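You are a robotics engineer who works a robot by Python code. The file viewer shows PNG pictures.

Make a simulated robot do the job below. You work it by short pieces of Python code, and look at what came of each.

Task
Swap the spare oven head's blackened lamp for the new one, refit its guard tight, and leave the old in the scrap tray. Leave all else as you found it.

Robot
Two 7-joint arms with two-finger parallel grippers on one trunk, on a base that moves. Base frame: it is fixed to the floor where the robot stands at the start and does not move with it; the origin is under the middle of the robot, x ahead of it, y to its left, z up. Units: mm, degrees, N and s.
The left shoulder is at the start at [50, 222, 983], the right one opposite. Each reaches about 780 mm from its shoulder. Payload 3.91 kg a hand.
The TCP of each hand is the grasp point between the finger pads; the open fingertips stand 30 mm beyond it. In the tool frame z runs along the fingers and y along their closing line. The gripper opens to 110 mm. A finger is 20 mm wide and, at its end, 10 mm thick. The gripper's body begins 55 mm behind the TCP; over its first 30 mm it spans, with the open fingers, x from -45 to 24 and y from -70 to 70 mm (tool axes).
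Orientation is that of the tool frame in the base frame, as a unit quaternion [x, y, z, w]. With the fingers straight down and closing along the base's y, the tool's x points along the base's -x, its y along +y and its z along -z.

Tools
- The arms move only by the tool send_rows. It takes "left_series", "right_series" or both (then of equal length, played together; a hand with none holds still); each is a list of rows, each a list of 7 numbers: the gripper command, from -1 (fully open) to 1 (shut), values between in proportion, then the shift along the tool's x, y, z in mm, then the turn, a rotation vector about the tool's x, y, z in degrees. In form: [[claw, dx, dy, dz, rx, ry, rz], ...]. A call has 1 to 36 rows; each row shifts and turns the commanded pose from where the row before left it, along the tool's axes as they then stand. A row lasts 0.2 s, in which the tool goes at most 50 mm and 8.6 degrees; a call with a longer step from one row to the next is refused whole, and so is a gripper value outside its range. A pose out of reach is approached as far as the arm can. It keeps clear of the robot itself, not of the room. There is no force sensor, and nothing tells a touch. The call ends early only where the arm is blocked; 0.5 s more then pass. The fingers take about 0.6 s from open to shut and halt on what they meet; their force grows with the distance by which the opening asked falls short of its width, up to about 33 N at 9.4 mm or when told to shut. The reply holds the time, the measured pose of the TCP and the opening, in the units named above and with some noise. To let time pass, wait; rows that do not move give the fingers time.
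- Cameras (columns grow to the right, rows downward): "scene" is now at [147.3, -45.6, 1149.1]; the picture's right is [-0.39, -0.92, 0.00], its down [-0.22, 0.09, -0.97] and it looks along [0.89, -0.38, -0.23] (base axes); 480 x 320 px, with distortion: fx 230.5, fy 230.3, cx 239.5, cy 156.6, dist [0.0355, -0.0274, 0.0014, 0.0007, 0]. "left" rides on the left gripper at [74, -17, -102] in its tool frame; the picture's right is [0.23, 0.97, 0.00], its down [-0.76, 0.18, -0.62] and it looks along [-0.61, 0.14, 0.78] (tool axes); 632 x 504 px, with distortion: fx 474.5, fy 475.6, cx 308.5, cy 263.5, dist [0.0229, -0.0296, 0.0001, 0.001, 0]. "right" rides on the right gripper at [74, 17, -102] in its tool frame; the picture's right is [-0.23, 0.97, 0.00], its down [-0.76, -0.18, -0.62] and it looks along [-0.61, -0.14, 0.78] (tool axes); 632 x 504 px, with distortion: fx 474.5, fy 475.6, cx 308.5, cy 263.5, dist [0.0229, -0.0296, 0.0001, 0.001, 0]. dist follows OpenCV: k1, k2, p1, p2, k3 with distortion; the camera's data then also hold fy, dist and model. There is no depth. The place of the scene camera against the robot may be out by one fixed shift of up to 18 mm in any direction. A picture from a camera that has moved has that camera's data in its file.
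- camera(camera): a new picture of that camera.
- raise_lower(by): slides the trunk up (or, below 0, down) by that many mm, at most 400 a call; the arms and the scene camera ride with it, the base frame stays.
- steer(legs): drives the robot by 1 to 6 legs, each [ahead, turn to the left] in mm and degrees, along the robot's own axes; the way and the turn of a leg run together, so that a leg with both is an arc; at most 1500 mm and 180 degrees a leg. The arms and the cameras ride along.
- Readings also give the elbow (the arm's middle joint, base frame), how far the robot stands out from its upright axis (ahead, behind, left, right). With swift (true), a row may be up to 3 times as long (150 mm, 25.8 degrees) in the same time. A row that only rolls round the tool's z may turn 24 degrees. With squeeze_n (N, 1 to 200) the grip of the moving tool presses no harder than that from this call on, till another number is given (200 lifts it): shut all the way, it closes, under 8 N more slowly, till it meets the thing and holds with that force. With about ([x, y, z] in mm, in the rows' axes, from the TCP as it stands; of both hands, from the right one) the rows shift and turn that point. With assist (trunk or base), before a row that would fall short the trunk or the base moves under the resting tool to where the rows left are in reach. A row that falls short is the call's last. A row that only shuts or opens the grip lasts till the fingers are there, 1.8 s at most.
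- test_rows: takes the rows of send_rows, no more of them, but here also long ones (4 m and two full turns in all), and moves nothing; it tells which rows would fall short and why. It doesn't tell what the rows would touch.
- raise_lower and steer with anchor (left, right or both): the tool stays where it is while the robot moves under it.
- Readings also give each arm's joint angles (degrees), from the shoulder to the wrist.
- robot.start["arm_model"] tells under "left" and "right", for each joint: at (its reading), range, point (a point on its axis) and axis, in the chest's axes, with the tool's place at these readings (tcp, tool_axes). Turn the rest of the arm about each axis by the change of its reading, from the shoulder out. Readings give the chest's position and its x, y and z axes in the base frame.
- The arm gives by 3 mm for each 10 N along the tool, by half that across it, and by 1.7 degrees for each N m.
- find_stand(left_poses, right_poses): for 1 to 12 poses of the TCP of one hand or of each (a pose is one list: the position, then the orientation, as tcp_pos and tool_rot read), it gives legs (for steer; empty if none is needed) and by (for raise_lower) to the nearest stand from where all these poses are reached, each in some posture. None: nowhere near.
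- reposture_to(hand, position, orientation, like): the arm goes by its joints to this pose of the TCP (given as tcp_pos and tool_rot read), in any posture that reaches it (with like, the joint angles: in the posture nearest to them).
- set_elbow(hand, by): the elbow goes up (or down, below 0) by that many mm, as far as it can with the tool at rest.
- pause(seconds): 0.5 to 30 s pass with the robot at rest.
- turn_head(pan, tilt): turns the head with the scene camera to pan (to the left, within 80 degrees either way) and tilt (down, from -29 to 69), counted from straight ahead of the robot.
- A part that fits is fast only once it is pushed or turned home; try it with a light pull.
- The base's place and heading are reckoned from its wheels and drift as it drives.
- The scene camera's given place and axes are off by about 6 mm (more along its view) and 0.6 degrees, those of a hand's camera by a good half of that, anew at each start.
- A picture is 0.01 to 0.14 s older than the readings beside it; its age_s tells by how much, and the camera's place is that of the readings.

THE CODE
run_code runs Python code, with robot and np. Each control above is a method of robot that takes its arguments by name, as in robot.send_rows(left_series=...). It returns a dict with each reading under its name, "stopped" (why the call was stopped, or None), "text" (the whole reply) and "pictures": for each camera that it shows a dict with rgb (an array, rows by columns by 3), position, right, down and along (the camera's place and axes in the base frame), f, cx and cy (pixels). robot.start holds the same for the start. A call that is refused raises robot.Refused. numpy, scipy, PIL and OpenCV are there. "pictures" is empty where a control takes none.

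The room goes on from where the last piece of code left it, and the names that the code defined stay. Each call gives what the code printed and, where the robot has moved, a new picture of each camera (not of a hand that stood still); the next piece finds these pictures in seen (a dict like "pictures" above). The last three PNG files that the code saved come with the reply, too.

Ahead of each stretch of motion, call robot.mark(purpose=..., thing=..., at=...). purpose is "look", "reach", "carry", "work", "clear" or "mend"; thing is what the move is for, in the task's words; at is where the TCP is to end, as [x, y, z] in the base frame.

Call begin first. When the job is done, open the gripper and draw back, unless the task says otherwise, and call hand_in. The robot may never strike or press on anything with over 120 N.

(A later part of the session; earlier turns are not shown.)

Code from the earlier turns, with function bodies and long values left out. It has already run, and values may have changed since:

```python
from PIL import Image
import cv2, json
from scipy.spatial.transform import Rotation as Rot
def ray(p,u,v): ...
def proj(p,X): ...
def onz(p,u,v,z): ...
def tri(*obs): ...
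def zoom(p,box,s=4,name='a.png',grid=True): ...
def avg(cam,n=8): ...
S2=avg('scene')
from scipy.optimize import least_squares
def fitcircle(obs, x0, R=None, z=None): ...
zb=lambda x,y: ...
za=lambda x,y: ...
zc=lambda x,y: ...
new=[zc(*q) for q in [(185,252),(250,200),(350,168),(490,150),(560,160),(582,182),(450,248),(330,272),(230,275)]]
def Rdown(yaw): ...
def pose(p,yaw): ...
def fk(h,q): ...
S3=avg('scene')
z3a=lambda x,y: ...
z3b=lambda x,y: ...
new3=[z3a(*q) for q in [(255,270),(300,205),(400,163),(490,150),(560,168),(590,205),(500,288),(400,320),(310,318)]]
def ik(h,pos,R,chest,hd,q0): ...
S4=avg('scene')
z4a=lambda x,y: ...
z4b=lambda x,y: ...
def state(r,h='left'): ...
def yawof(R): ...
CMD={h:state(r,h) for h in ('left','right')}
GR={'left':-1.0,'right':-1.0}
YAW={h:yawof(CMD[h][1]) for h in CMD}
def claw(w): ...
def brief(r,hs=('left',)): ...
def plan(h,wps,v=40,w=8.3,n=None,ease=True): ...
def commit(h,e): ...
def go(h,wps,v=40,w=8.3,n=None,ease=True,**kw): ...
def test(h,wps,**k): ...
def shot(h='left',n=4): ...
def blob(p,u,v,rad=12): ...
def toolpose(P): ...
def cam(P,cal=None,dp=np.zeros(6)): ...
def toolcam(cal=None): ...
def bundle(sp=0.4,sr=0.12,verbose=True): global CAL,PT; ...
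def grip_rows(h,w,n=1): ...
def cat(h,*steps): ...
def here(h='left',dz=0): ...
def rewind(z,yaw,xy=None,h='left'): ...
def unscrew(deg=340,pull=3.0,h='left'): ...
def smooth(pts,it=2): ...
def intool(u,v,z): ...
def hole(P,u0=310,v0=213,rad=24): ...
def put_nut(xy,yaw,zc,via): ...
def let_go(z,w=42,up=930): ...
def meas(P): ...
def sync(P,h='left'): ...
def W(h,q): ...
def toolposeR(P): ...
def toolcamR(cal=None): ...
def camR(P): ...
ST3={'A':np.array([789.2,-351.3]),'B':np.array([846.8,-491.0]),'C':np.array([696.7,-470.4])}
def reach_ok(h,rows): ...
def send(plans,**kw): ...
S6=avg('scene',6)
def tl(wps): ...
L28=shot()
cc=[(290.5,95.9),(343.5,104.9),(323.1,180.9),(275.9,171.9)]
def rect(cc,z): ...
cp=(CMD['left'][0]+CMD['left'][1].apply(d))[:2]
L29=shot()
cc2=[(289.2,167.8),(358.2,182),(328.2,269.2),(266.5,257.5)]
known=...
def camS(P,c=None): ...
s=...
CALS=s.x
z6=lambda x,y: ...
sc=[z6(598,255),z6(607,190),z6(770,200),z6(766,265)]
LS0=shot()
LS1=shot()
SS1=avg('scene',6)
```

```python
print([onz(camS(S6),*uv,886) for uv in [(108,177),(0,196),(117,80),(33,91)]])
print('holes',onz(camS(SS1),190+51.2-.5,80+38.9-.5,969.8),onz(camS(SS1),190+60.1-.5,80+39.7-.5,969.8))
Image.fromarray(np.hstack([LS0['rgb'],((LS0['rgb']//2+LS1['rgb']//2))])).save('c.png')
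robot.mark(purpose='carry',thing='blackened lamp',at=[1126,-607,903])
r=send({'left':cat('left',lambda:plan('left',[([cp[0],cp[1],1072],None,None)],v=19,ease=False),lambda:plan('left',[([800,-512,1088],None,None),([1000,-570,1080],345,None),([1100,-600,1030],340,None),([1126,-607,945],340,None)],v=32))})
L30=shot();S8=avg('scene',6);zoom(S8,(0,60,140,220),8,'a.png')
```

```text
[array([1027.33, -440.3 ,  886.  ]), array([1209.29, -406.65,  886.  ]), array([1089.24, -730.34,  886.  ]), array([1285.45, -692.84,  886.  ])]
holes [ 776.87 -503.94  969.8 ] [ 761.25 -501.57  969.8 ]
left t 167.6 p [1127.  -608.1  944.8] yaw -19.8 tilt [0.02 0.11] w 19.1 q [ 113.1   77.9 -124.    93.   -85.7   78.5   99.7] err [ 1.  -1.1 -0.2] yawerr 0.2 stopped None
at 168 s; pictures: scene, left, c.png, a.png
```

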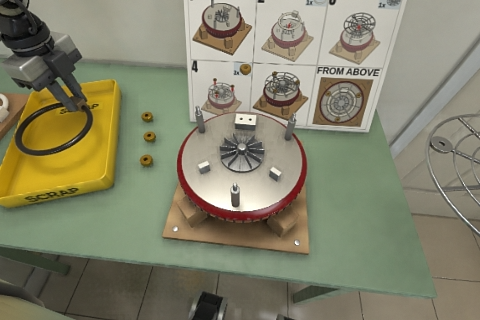

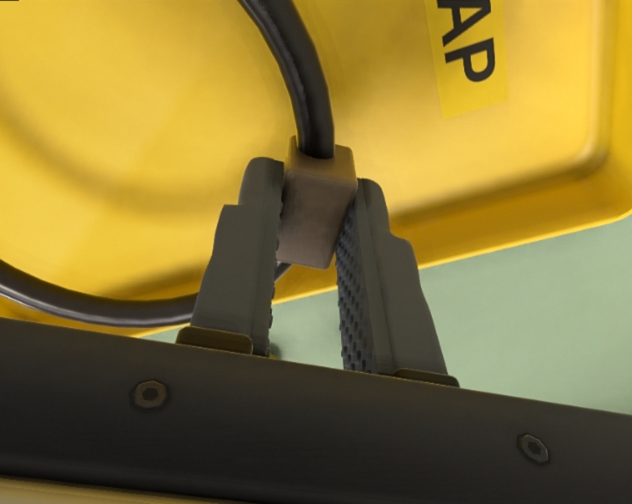

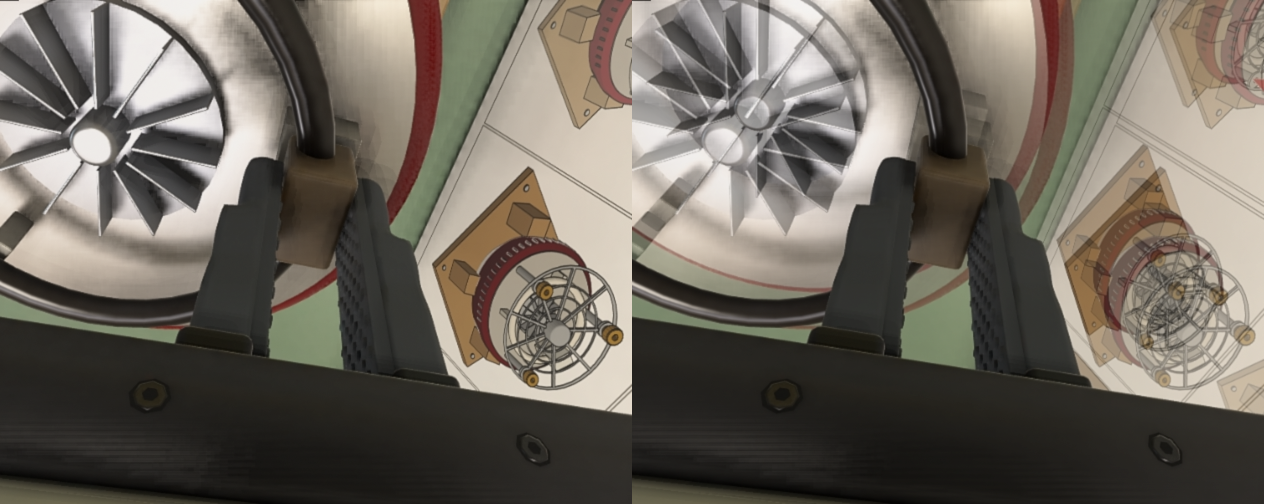

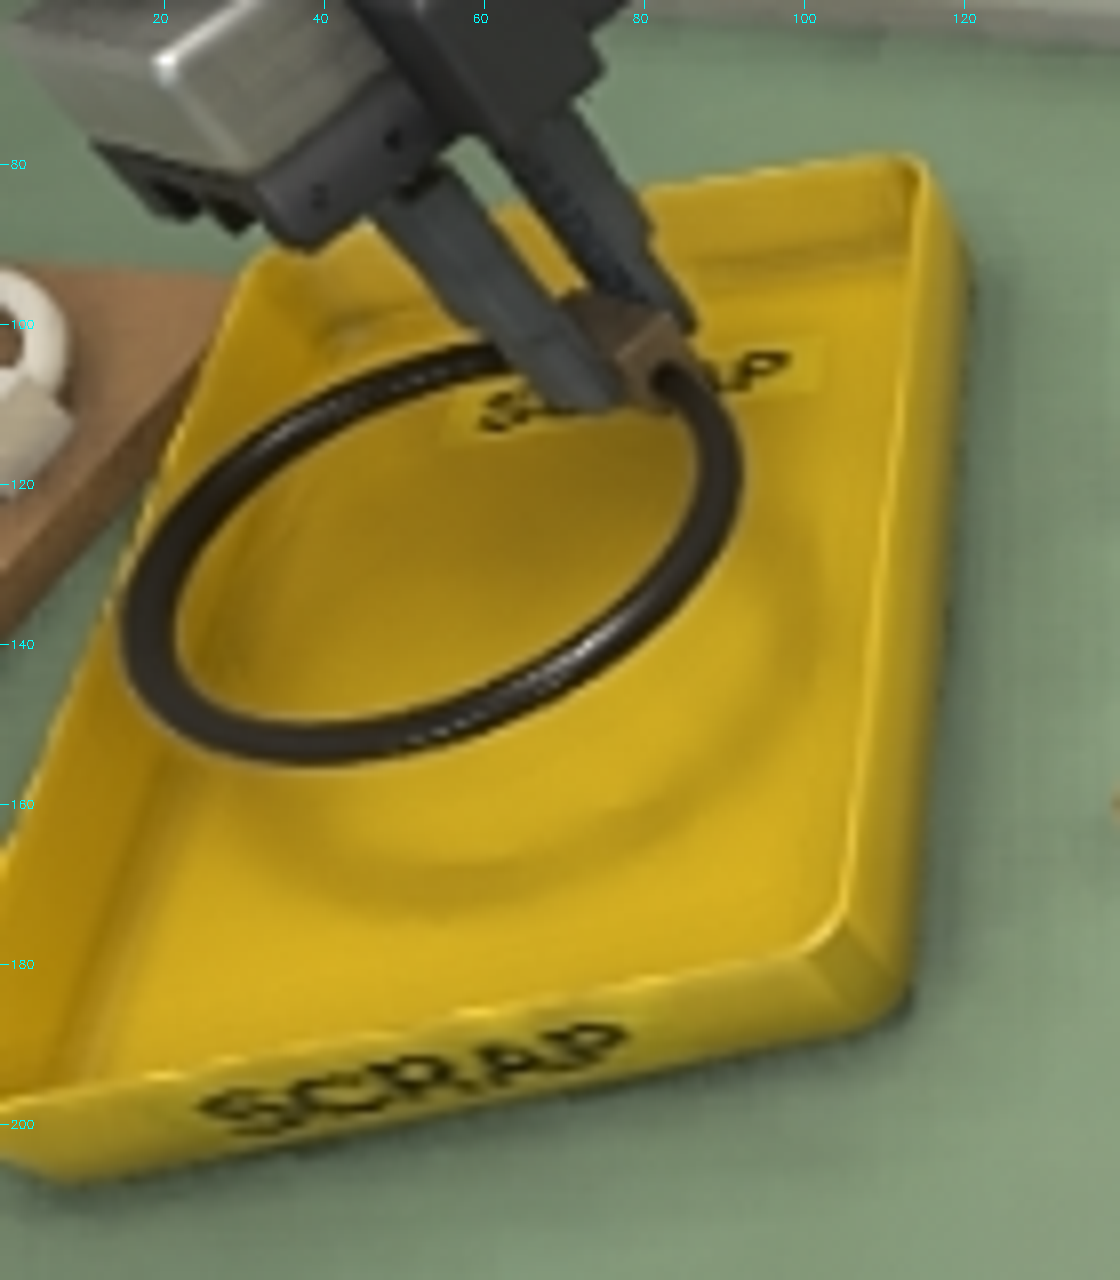

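```python
def tilt_of(h):
    return np.degrees((Rdown(YAW[h]).inv()*CMD[h][1]).as_rotvec())[:2]
def plan(h,wps,v=40,w=8.3,n=None,ease=True):
    """wps: (pos,yaw,opening[,(tilt about x, tilt about y)])"""
    P=[np.r_[CMD[h][0],YAW[h],GR[h],tilt_of(h)]]
    for wp in wps:
        p,y,g=wp[:3];t=wp[3] if len(wp)>3 else P[-1][5:7]
        P.append(np.r_[np.array(p,float),P[-1][3] if y is None else y,P[-1][4] if g is None else claw(g),t])
    P=np.array(P);d=np.diff(P,axis=0)
    c=np.maximum(np.maximum(np.linalg.norm(d[:,:3],axis=1)/v,np.linalg.norm(d[:,[3,5,6]],axis=1)/w),1e-6);cs=np.r_[0,np.cumsum(c)]
    T=cs[-1];N=n or int(np.ceil(T+(1.0 if ease and T>1.5 else 0)))
    wt=np.ones(N)
    if ease and N>2: wt[0]=wt[-1]=0.5
    s=np.cumsum(wt)/wt.sum()*T
    Q=np.stack([np.interp(s,cs,P[:,k]) for k in range(7)],1)
    rows=[];p,R=CMD[h]
    for q in Q:
        Rn=Rdown(q[3])*Rot.from_rotvec(np.radians([q[5],q[6],0]))
        rv=np.degrees((R.inv()*Rn).as_rotvec());rv[abs(rv)<1e-6]=0
        rows.append([float(np.clip(q[4],-1,1))]+list(map(float,R.inv().apply(q[:3]-p)))+list(map(float,rv)));p,R=q[:3],Rn
    return rows,(p,R,Q[-1,3],Q[-1,4])
r=send({'left':cat('left',lambda:plan('left',[([1127,-610,906],None,None,(-4,0))],v=14,ease=False),lambda:plan('left',[([1127,-610,895],None,None)],v=3,ease=False))})
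L31=shot();print(toolpose(L31)[0]);S9=avg('scene',6);zoom(S9,(0,60,140,220),6,'a.png')
```

```text
left t 169.1 p [1127.1 -608.9  902. ] yaw -19.9 tilt [-1.15 -3.87] w 19.1 q [ 107.    78.3 -125.    93.2  -88.4   67.7  100.2] err [0.1 1.1 7. ] yawerr 0.1 stopped None
[1127.1  -609.36  902.46]
at 169 s; pictures: scene, left, a.png
```

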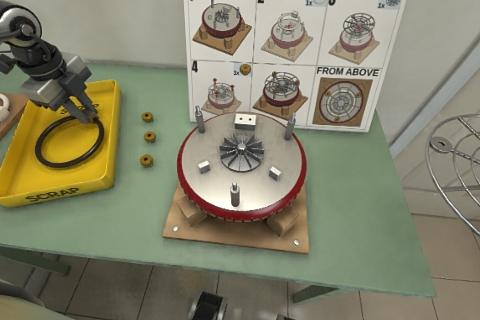

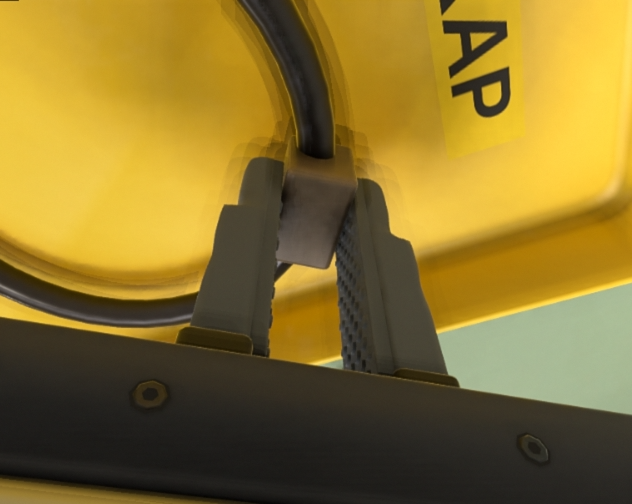

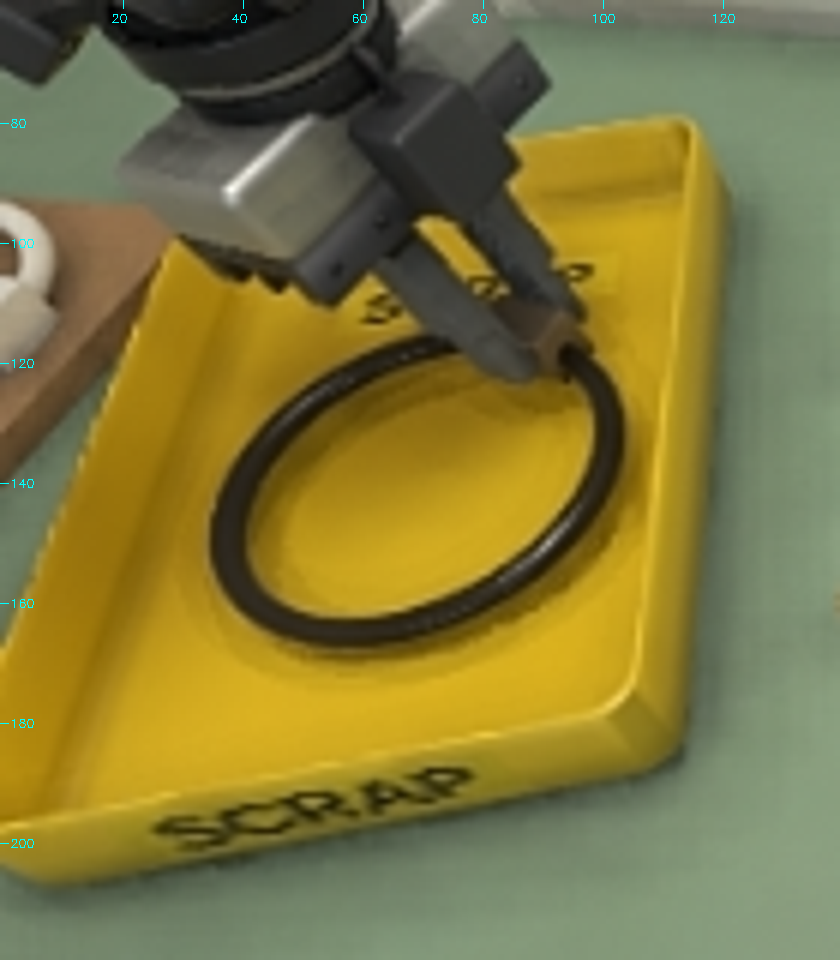

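```python
r=go('left',[([1127.9,-607.6,901],None,None,(-7,0))],n=2)
L32=shot();print(toolpose(L32)[0])
robot.mark(purpose='clear',thing='blackened lamp',at=[1132,-598,960])
r=send({'left':cat('left',lambda:grip_rows('left',38),lambda:plan('left',[([1130,-601,960],None,None,(-3,0))],v=22,ease=False))})
L33=shot()
```

```text
left t 169.8 p [1127.5 -609.1  903. ] yaw -20.0 tilt [-2.01 -6.15] w 19.1 q [ 107.5   81.  -124.6   96.1  -90.6   66.2  101.1] err [-0.4 -1.5  2. ] yawerr 0.0 stopped None
[1127.39 -607.32  901.97]
left t 171.3 p [1128.7 -601.4  960.2] yaw -19.8 tilt [-1.1  -2.95] w 37.8 q [ 112.9   82.3 -119.    97.1  -88.3   80.3  100.3] err [-1.3 -0.4  0.2] yawerr 0.2 stopped None
at 171 s; pictures: scene, left
```

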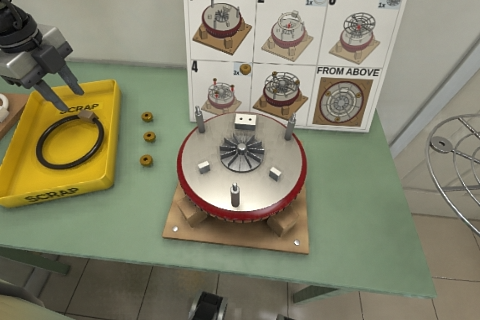

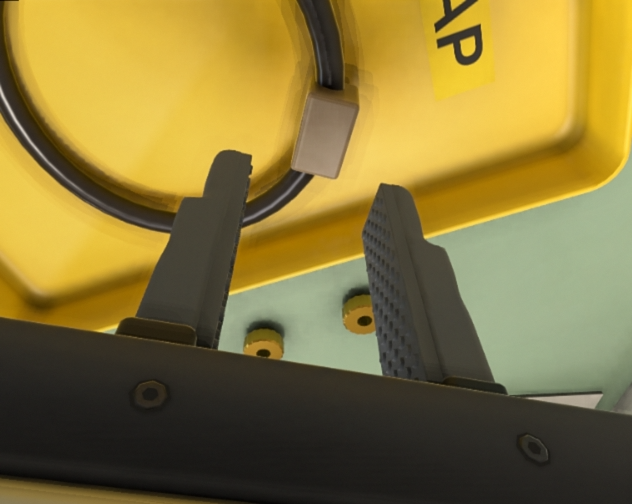

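```python
print([onz(camS(S8),*uv,z) for uv,z in [((2,109),885),((2,109),894)]])
robot.mark(purpose='reach',thing='new lamp',at=[1340,-622,905])
r=go('left',[([1180,-606,975],322,40,(0,0)),([1290,-618,975],280,42),([1340,-622,960],264,42)],v=30)
L34=shot();print(toolpose(L34)[0]);zoom(L34,(190,0,440,220),5,'a.png')
```

```text
[array([1331.06, -632.47,  885.  ]), array([1318.21, -622.61,  894.  ])]
left t 173.8 p [1340.7 -624.5  960.4] yaw -95.9 tilt [-0.16  0.01] w 41.8 q [ 106.5   78.5 -118.9   49.2  -79.    82.6  -20.5] err [ 0.7 -2.5  0.4] yawerr 0.1 stopped None
[1339.64 -623.05  960.66]
at 174 s; pictures: scene, left, a.png
```

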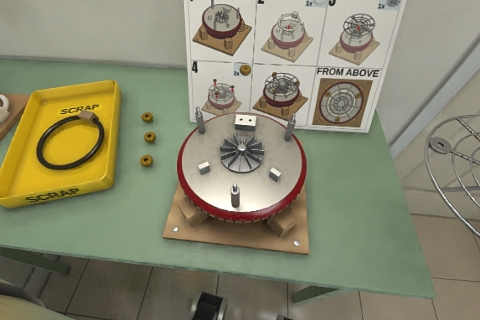

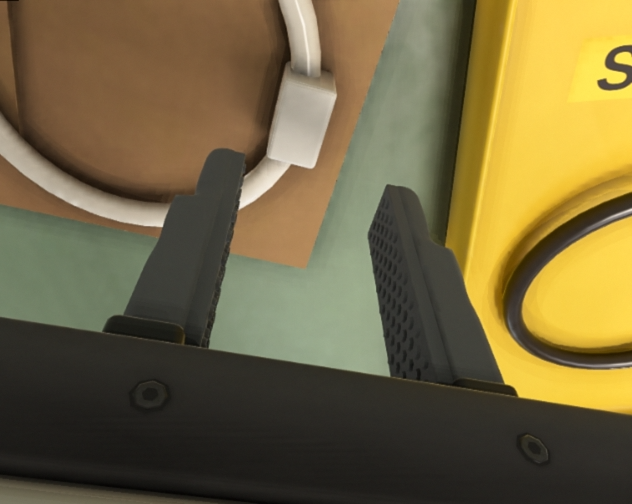

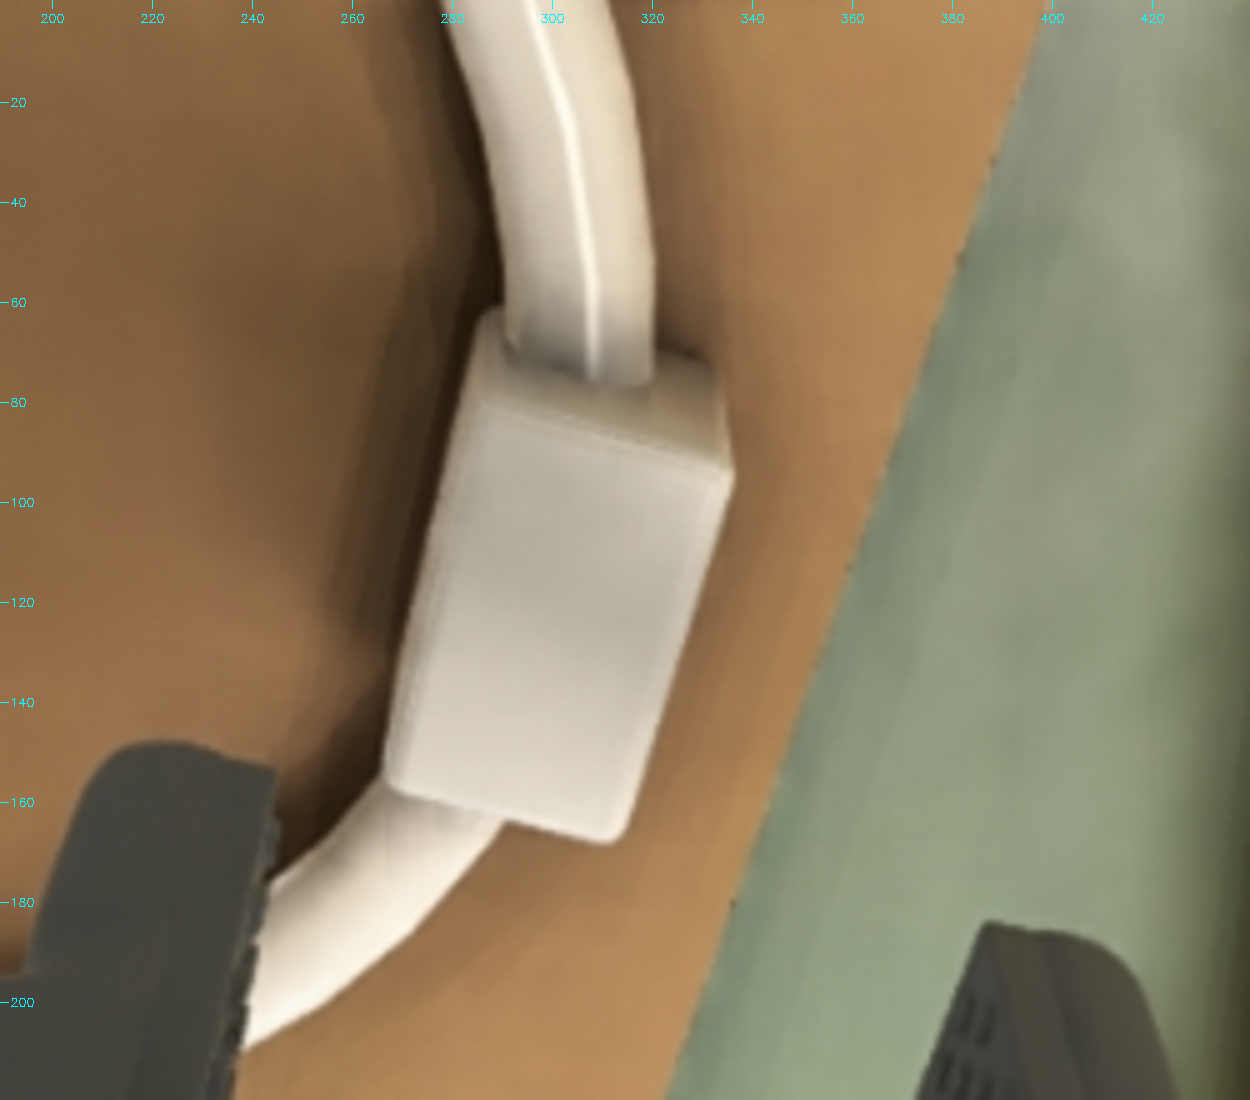

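```python
cn=[(283.1,76.5),(337.1,92.9),(313.5,169.5),(265.5,155.9)]
print('old at true z',rect(cc,1064.4-992))
for z in (72,75,78,81): print(z,960.5-z,rect(cn,z))
def ring_pts(P,guess,bright):
    """centre-line points of the tube near guessed pixels"""
    g=P['rgb'].astype(np.float32);hsv=cv2.cvtColor(P['rgb'],cv2.COLOR_RGB2HSV).astype(np.float32)
    f=(g[...,2] if bright else -g.max(2));out=[]
    for (u,v,a) in guess:
        t=np.arange(-34,34.1,0.25);xs=(u+t*np.cos(a)).astype(np.float32);ys=(v+t*np.sin(a)).astype(np.float32)
        if xs.min()<1 or ys.min()<1: 
            k=(xs>=0)&(ys>=0);t,xs,ys=t[k],xs[k],ys[k]
        s=cv2.remap(f,xs[None],ys[None],cv2.INTER_LINEAR)[0];dd=np.convolve(s,[1,1,1,1,0,-1,-1,-1,-1],'same');dd[:5]=dd[-5:]=0
        i=np.argmax(np.where((t<-7)&(t>-27),dd,-1e9));j=np.argmin(np.where((t>7)&(t<27),dd,1e9))
        out.append(((xs[i]+xs[j])/2,(ys[i]+ys[j])/2,t[j]-t[i]))
    return np.array(out)
print(ring_pts(L34,[(297,8,-0.3),(303,35,-0.15),(262,180,0.8),(150,213,1.65),(110,206,1.9),(70,189,2.1),(35,165,2.3),(14,142,2.4)],True))
zoom(L34,(0,0,250,250),4,'a.png');zoom(L28,(0,0,330,260),4,'b.png')
```

```text
old at true z (array([-0.86, -0.38, 72.4 ]), np.float64(30.969173499749015), np.float64(19.213516859994275), np.float64(-0.8388882957392345), np.float64(-2.3445632217243064))
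72 888.5 (array([ 4.15, -4.75, 72.  ]), np.float64(30.777756969983784), np.float64(19.567656560140176), np.float64(1.81777558224274), np.float64(3.760371822907293))
75 885.5 (array([ 2.92, -4.53, 75.  ]), np.float64(31.324661522745604), np.float64(19.91536352494782), np.float64(1.8177755822427422), np.float64(3.760371822907317))
78 882.5 (array([ 1.69, -4.3 , 78.  ]), np.float64(31.871566075507427), np.float64(20.263070489755467), np.float64(1.81777558224274), np.float64(3.7603718229073))
81 879.5 (array([ 0.46, -4.08, 81.  ]), np.float64(32.418470628269255), np.float64(20.610777454563113), np.float64(1.817775582242737), np.float64(3.760371822907324))
[[296.88   8.04  31.75]
 [303.12  34.98  30.25]
 [260.61 178.57  25.5 ]
 [149.93 213.87  23.75]
 [110.04 205.88  24.25]
 [ 69.94 189.11  24.75]
 [ 34.08 166.03  25.75]
 [ 10.68 145.04  26.  ]]
at 174 s; pictures: a.png, b.png
```

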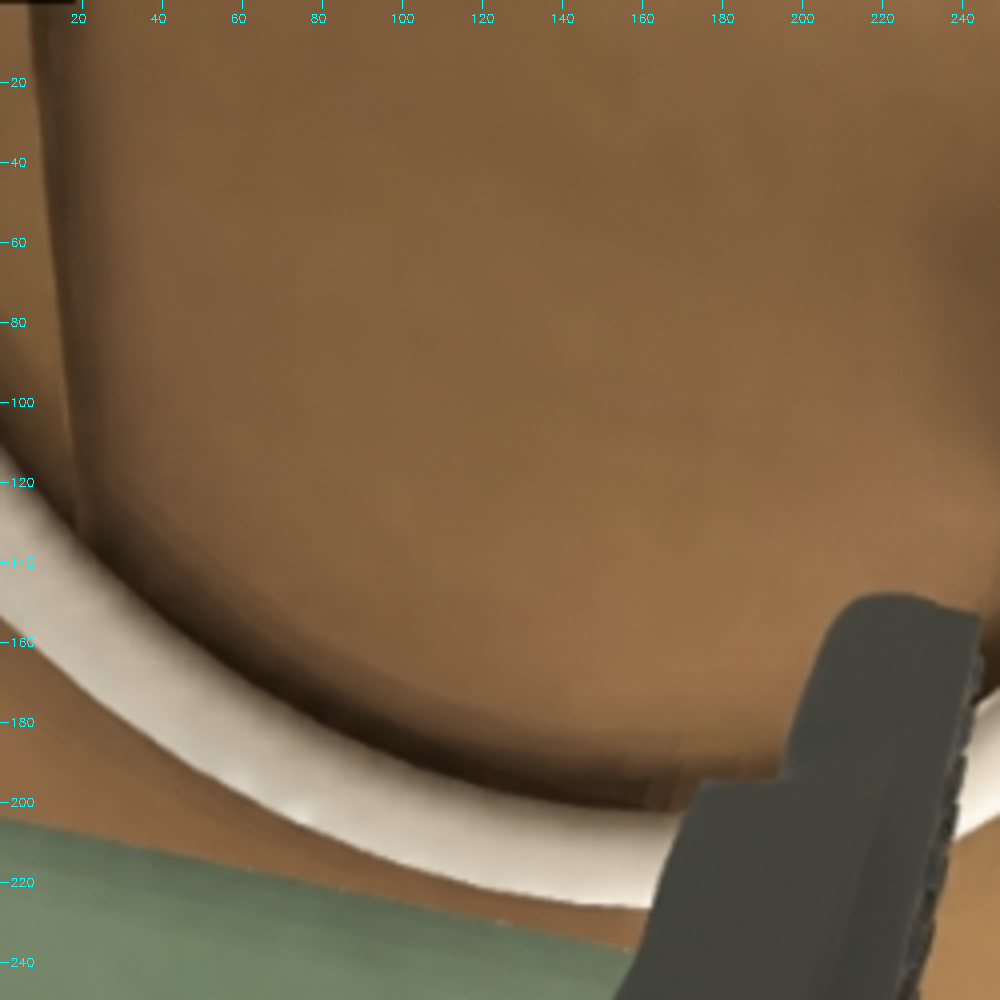

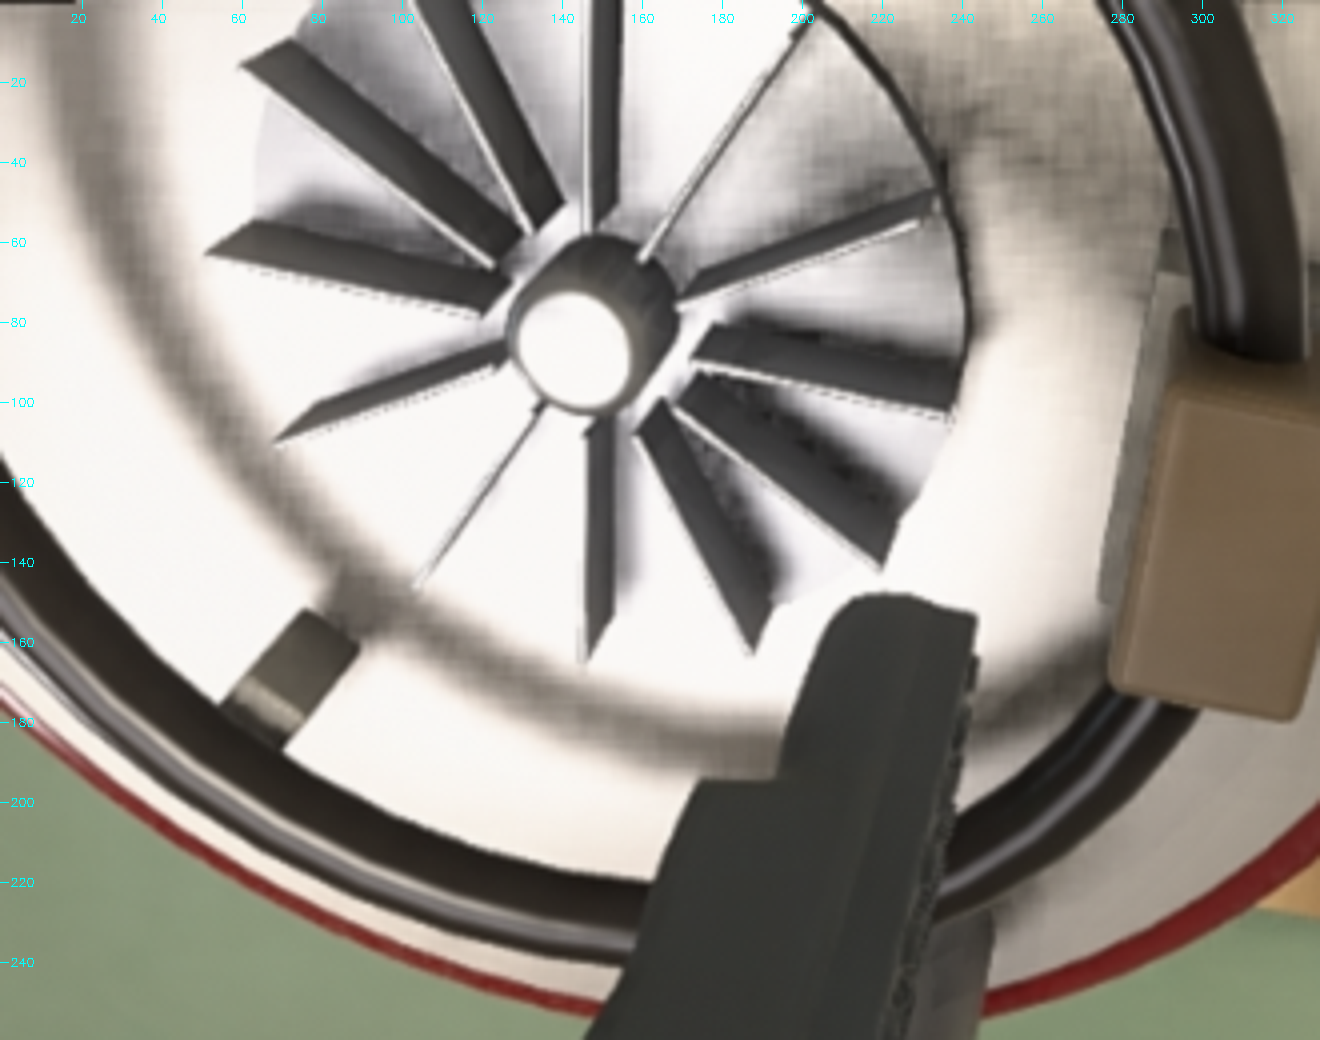

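```python
def ring3(x,R):
    t=np.linspace(0,2*np.pi,2881);Rr=Rot.from_rotvec(np.radians([x[3],x[4],0]))
    return x[:3]+Rr.apply(np.c_[R*np.cos(t),R*np.sin(t),0*t])
def cres(p,X,uv):
    c=proj(p,X);out=[]
    for q in uv:
        d=c-np.array(q[:2]);i=np.argmin((d**2).sum(1));tg=c[(i+1)%2880]-c[(i-1)%2880];tg/=np.linalg.norm(tg);out.append(d[i,0]*tg[1]-d[i,1]*tg[0])
    return np.array(out)
def auto_ring(P,pc,X,bright,mask,step=40,hw=(7,27)):
    c=proj(pc,X);g=[]
    for i in range(0,2880,step):
        u,v=c[i];tg=c[(i+1)%2880]-c[i-1];a=np.arctan2(tg[1],tg[0])+np.pi/2
        if 12<u<620 and 12<v<490 and mask(u,v): g.append((u,v,a))
    return ring_pts(P,g,bright)
oldX=np.array([777.5,-437.2,980,0,0.])
m28=lambda u,v:(u>270 and v<70) or (252<u<272 and v>185) or (85<u<140 and v>180) or (u<40 and v>120)
m29=lambda u,v:(u>240 and v<130) or (40<u<135 and v>250)
o28=auto_ring(L28,cam(L28),ring3(oldX,66),False,m28);o29=auto_ring(L29,cam(L29),ring3(oldX,66),False,m29)
print(o28[:,2],o29[:,2])
s6=[z6(*q) for q in [(268,585),(300,450),(420,340),(540,292),(830,302),(930,370),(1010,490),(1025,620),(985,745),(880,845),(700,887),(480,855),(330,750)]]
f=lambda x:np.r_[cres(cam(L28),ring3(np.r_[x[:3],0,0],x[3]),o28)*.5,cres(cam(L29),ring3(np.r_[x[:3],0,0],x[3]),o29)*.5,cres(camS(S6),ring3(np.r_[x[:3],0,0],x[3]),s6)*3]
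s=least_squares(f,[777.5,-437.2,980,66],loss='soft_l1',diff_step=1e-5);print('old ring',s.x,np.std(s.fun));RR=s.x[3]
f=lambda x:np.r_[cres(S2,ring3(x,RR),new),cres(S3,ring3(x,RR),new3)]
s=least_squares(f,[1400,-625,875,0.01,0.01],x_scale=1,diff_step=None);print('new by scene',s.x,np.std(s.fun))
m34=lambda u,v:(u>270 and v<55) or (250<u<272 and v>165) or (u<155 and v>120)
n34=auto_ring(L34,cam(L34),ring3(np.array([1408,-632,873,0,0.]),RR),True,m34,step=25);print(n34[:,2])
for free in (0,1):
    f=lambda x:np.r_[cres(cam(L34),ring3(x,RR),n34),x[3:]*(0.05 if free else 50)]
    s=least_squares(f,[1408,-632,873,0.01,0.01],loss='soft_l1');print('new by hand',s.x,np.std(s.fun))
f=lambda x:cres(cam(L28),ring3(np.r_[x,0,0],RR),o28)
s=least_squares(f,[777.5,-437.2,980],loss='soft_l1');print('old by L28 alone',s.x,np.std(s.fun))
```

```text
[23.75 25.75 23.   22.75 22.75 22.5  23.25 23.75 27.25 28.25 25.   30.5 ] [37.   43.5  31.   30.5  30.   37.25 36.5  31.75 33.75 41.5  42.25]
old ring [ 777.   -436.88  977.4    66.87] 1.7763853352273122
new by scene [1406.76 -630.37  872.28    0.42   -0.28] 0.3870536050532203
[28.5  39.25 29.25 43.   40.   43.   32.   29.   34.75 29.5  47.75 40.25
 48.   44.   39.   40.   29.25 37.25 27.75 29.25 30.   29.5  30.   30.25
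 31.   31.25]
new by hand [1409.24 -633.74  872.24    0.      0.  ] 2.790993105935628
new by hand [1409.54 -633.04  863.7     8.28    0.15] 2.5412348796413493
old by L28 alone [ 772.29 -436.4   973.99] 0.8370327011016873
at 174 s; pictures: none, as the robot has not moved
```

```python
def seg_pts(P,mask,pc,X,region,step=25):
    c=proj(pc,X);m=cv2.GaussianBlur(mask.astype(np.float32),(0,0),0.7);out=[]
    for i in range(0,2880,step):
        u,v=c[i]
        if not(3<u<628 and 3<v<500 and region(u,v)): continue
        tg=c[(i+1)%2880]-c[i-1];a=np.arctan2(tg[1],tg[0])+np.pi/2
        t=np.arange(-40,40.1,0.25);xs=(u+t*np.cos(a)).astype(np.float32);ys=(v+t*np.sin(a)).astype(np.float32)
        s=cv2.remap(m,xs[None],ys[None],cv2.INTER_LINEAR,borderValue=1,borderMode=cv2.BORDER_CONSTANT)[0]>0.5
        k=len(t)//2
        if not s[k]: continue
        i0=k;j0=k
        while i0>0 and s[i0]: i0-=1
        while j0<len(t)-1 and s[j0]: j0+=1
        if i0==0 or j0==len(t)-1: continue
        out.append(((xs[i0]+xs[j0])/2,(ys[i0]+ys[j0])/2,t[j0]-t[i0]))
    return np.array(out)
def white(P):
    hsv=cv2.cvtColor(P['rgb'],cv2.COLOR_RGB2HSV);return (hsv[...,1]<85)&(hsv[...,2]>110)&(P['rgb'][...,0]>=P['rgb'][...,1])
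def dark(P,th=120):
    g=P['rgb'].astype(int);m=((g.max(2)<th)&(g[...,0]-g[...,1]<25)).astype(np.uint8);return cv2.morphologyEx(m,cv2.MORPH_CLOSE,np.ones((7,7),np.uint8))>0
n34=seg_pts(L34,white(L34),cam(L34),ring3(np.array([1409,-633,872,0,0.]),RR),m34);print(n34[:,2])
o28=seg_pts(L28,dark(L28),cam(L28),ring3(np.array([777,-437,977.4,0,0.]),RR),lambda u,v:(u>270 and v<52) or (252<u<272 and v>185) or (75<u<150 and v>180) or (u<45 and v>120));print(o28[:,2])
for nm,P_,pp,x0 in (('old',L28,o28,[777,-437,977]),('new',L34,n34,[1409,-633,872])):
    s=least_squares(lambda x:cres(cam(P_),ring3(np.r_[x,0,0],RR),pp),x0,loss='soft_l1');a_,b_=toolpose(P_)
    print(nm,s.x,np.std(s.fun),'in tool',b_.inv().apply(s.x-a_))
```

```text
[24.25 23.75 23.75 24.   23.25 23.25 22.5  22.25 22.75 22.75 22.5  22.
 21.75 22.25 22.5  22.25 22.   22.75 24.5  26.   25.75 25.25 30.5  29.5
 31.   31.25 31.75]
[24.5  23.5  23.75 24.25 24.5  23.   23.   22.75 22.75 23.   22.25 22.75
 22.5  22.5  24.5  24.75 46.75 41.25 34.   31.25 31.25 31.5 ]
old [ 772.06 -436.17  973.53] 2.8163393392493448 in tool [ -3.53 -66.82  90.92]
new [1409.59 -634.51  869.27] 0.2295307489193192 in tool [  4.22 -71.09  91.13]
at 174 s; pictures: none, as the robot has not moved
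```

```python
gp=CMD['left'][0]+CMD['left'][1].apply([4.6,-4.8,56.7]);print(gp)
r=go('left',[(gp,261.8,36)],v=18)
L35=shot();print(toolpose(L35)[0]);zoom(L35,(210,110,410,310),6,'a.png')
def edges_on(P,Q,box=(0,0,632,340),s=2,name='b.png',lo=40,hi=90):
    a=cv2.resize(P['rgb'][box[1]:box[3],box[0]:box[2]],None,fx=s,fy=s,interpolation=cv2.INTER_CUBIC);b=cv2.resize(Q['rgb'][box[1]:box[3],box[0]:box[2]],None,fx=s,fy=s,interpolation=cv2.INTER_CUBIC)
    e=cv2.Canny(cv2.GaussianBlur(b,(0,0),s*0.5),lo/s*2,hi/s*2);a=a.copy();a[e>0]=(0,255,255) ;Image.fromarray(a).save(name)
edges_on(L35,L29,(0,0,420,340),3)
```

```text
[1344.29 -627.08  903.3 ]
left t 175.6 p [1343.2 -630.6  904.3] yaw -98.2 tilt [-0.23  0.26] w 35.9 q [  93.4   74.1 -119.2   42.   -69.5   74.   -27.1] err [-1.09 -3.52  1.  ] yawerr 0.0 stopped None
[1344.9  -627.97  903.43]
at 176 s; pictures: scene, left, a.png, b.png
```

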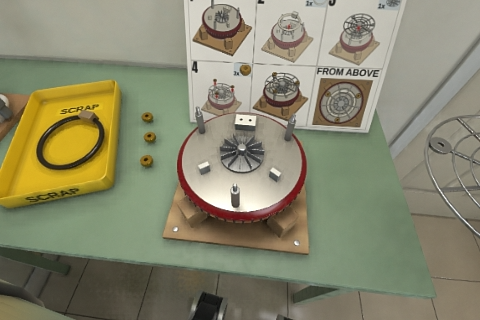

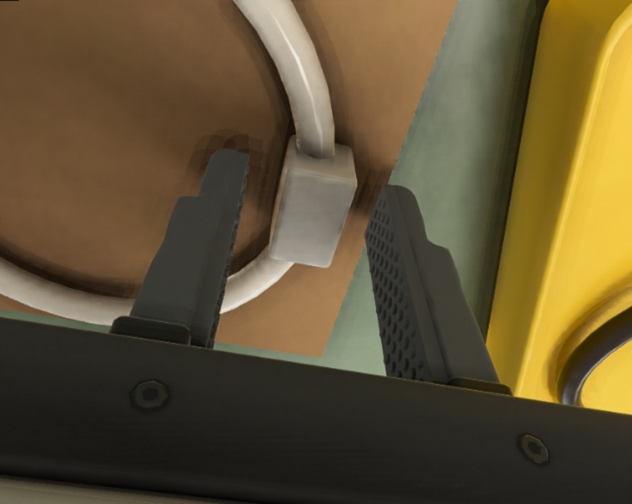

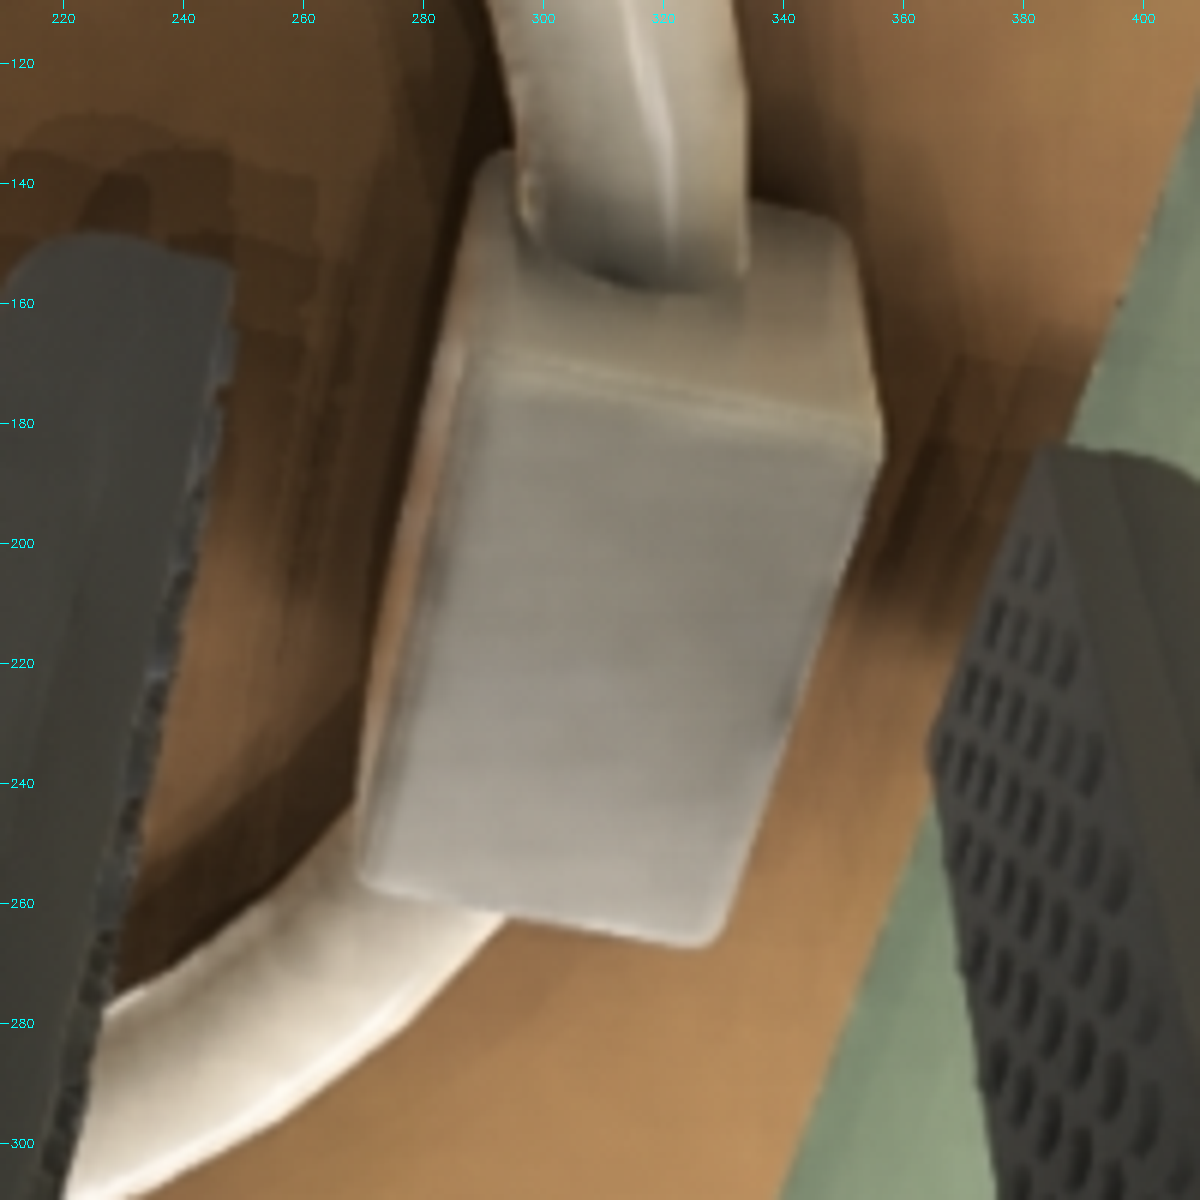

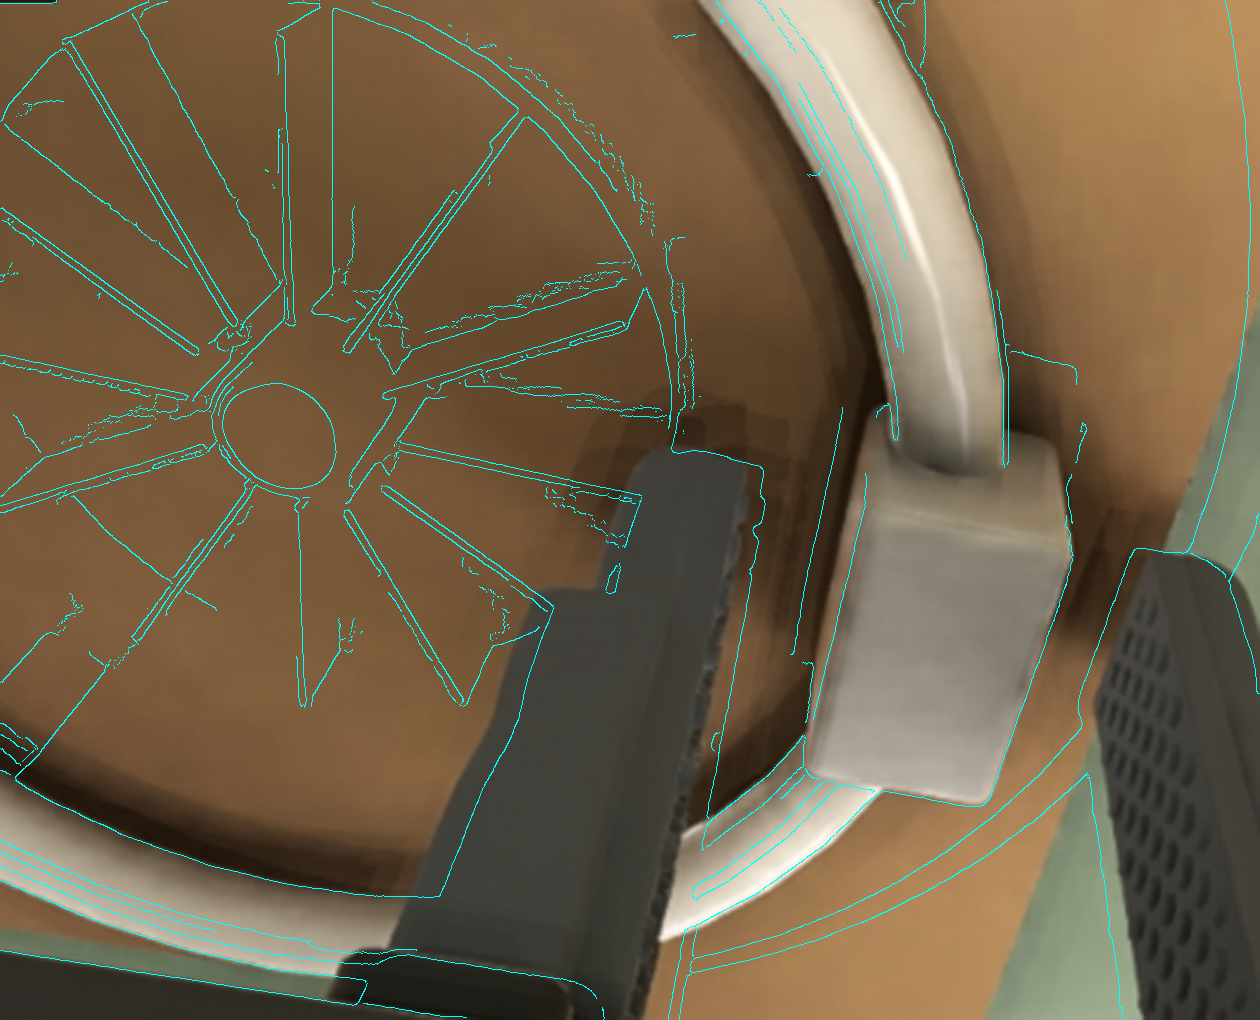

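```python
robot.mark(purpose='carry',thing='new lamp',at=[cp[0],cp[1],1035])
r=send({'left':cat('left',lambda:grip_rows('left',0),lambda:plan('left',[(here(dz=30),None,None)],v=8))})
L36=shot();edges_on(L36,LS1,(0,0,420,340),3)
```

```text
left t 177.5 p [1344.2 -628.9  933.2] yaw -98.2 tilt [-0.31  0.18] w 19.0 q [  99.2   75.9 -118.1   44.3  -74.3   78.6  -25.6] err [-0.09 -1.82 -0.1 ] yawerr 0.0 stopped None
at 177 s; pictures: scene, left, b.png
```

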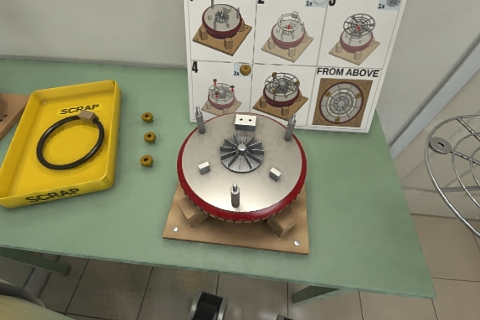

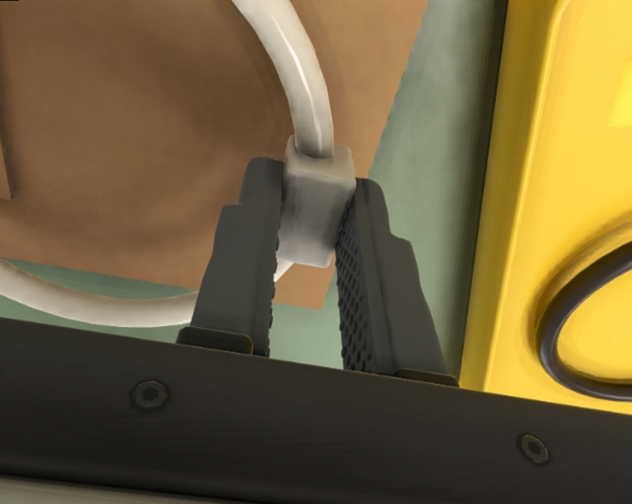

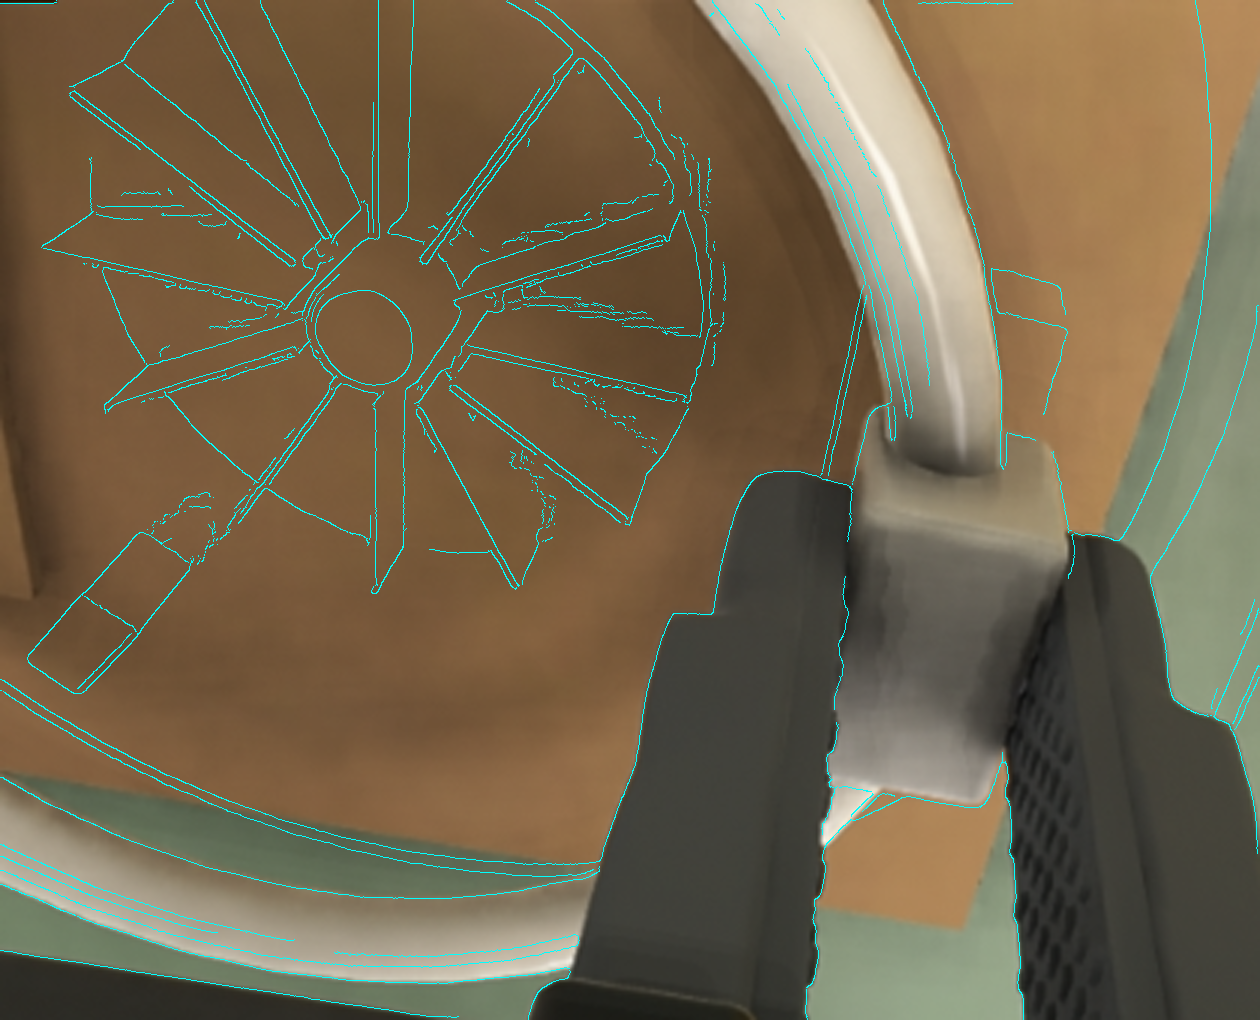

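```python
r=send({'left':cat('left',lambda:plan('left',[([1320,-622,985],268,None),([1150,-585,1065],298,None),([950,-540,1088],330,None),([800,-508,1088],350,None),([cp[0],cp[1],1072],352.8,None)],v=35),lambda:plan('left',[([cp[0],cp[1],1035],None,None)],v=13,ease=False))})
L37=shot();S10=avg('scene',6);print(toolpose(L37)[0],toolpose(LS1)[0]);edges_on(L37,LS1,(0,0,632,340),2,'a.png');edges_on(S10,SS1,(185,80,305,200),9,'b.png',lo=60,hi=120)
```

```text
left t 182.4 p [ 768.8 -503.5 1036.4] yaw -7.3 tilt [0.12 0.11] w 19.0 q [ 115.7   29.3 -110.5  106.3  -70.2   77.4  169.8] err [-0.31 -1.09  1.4 ] yawerr -0.1 stopped None
[ 767.96 -501.79 1035.37] [ 769.09 -502.22 1034.42]
at 182 s; pictures: scene, left, a.png, b.png
```

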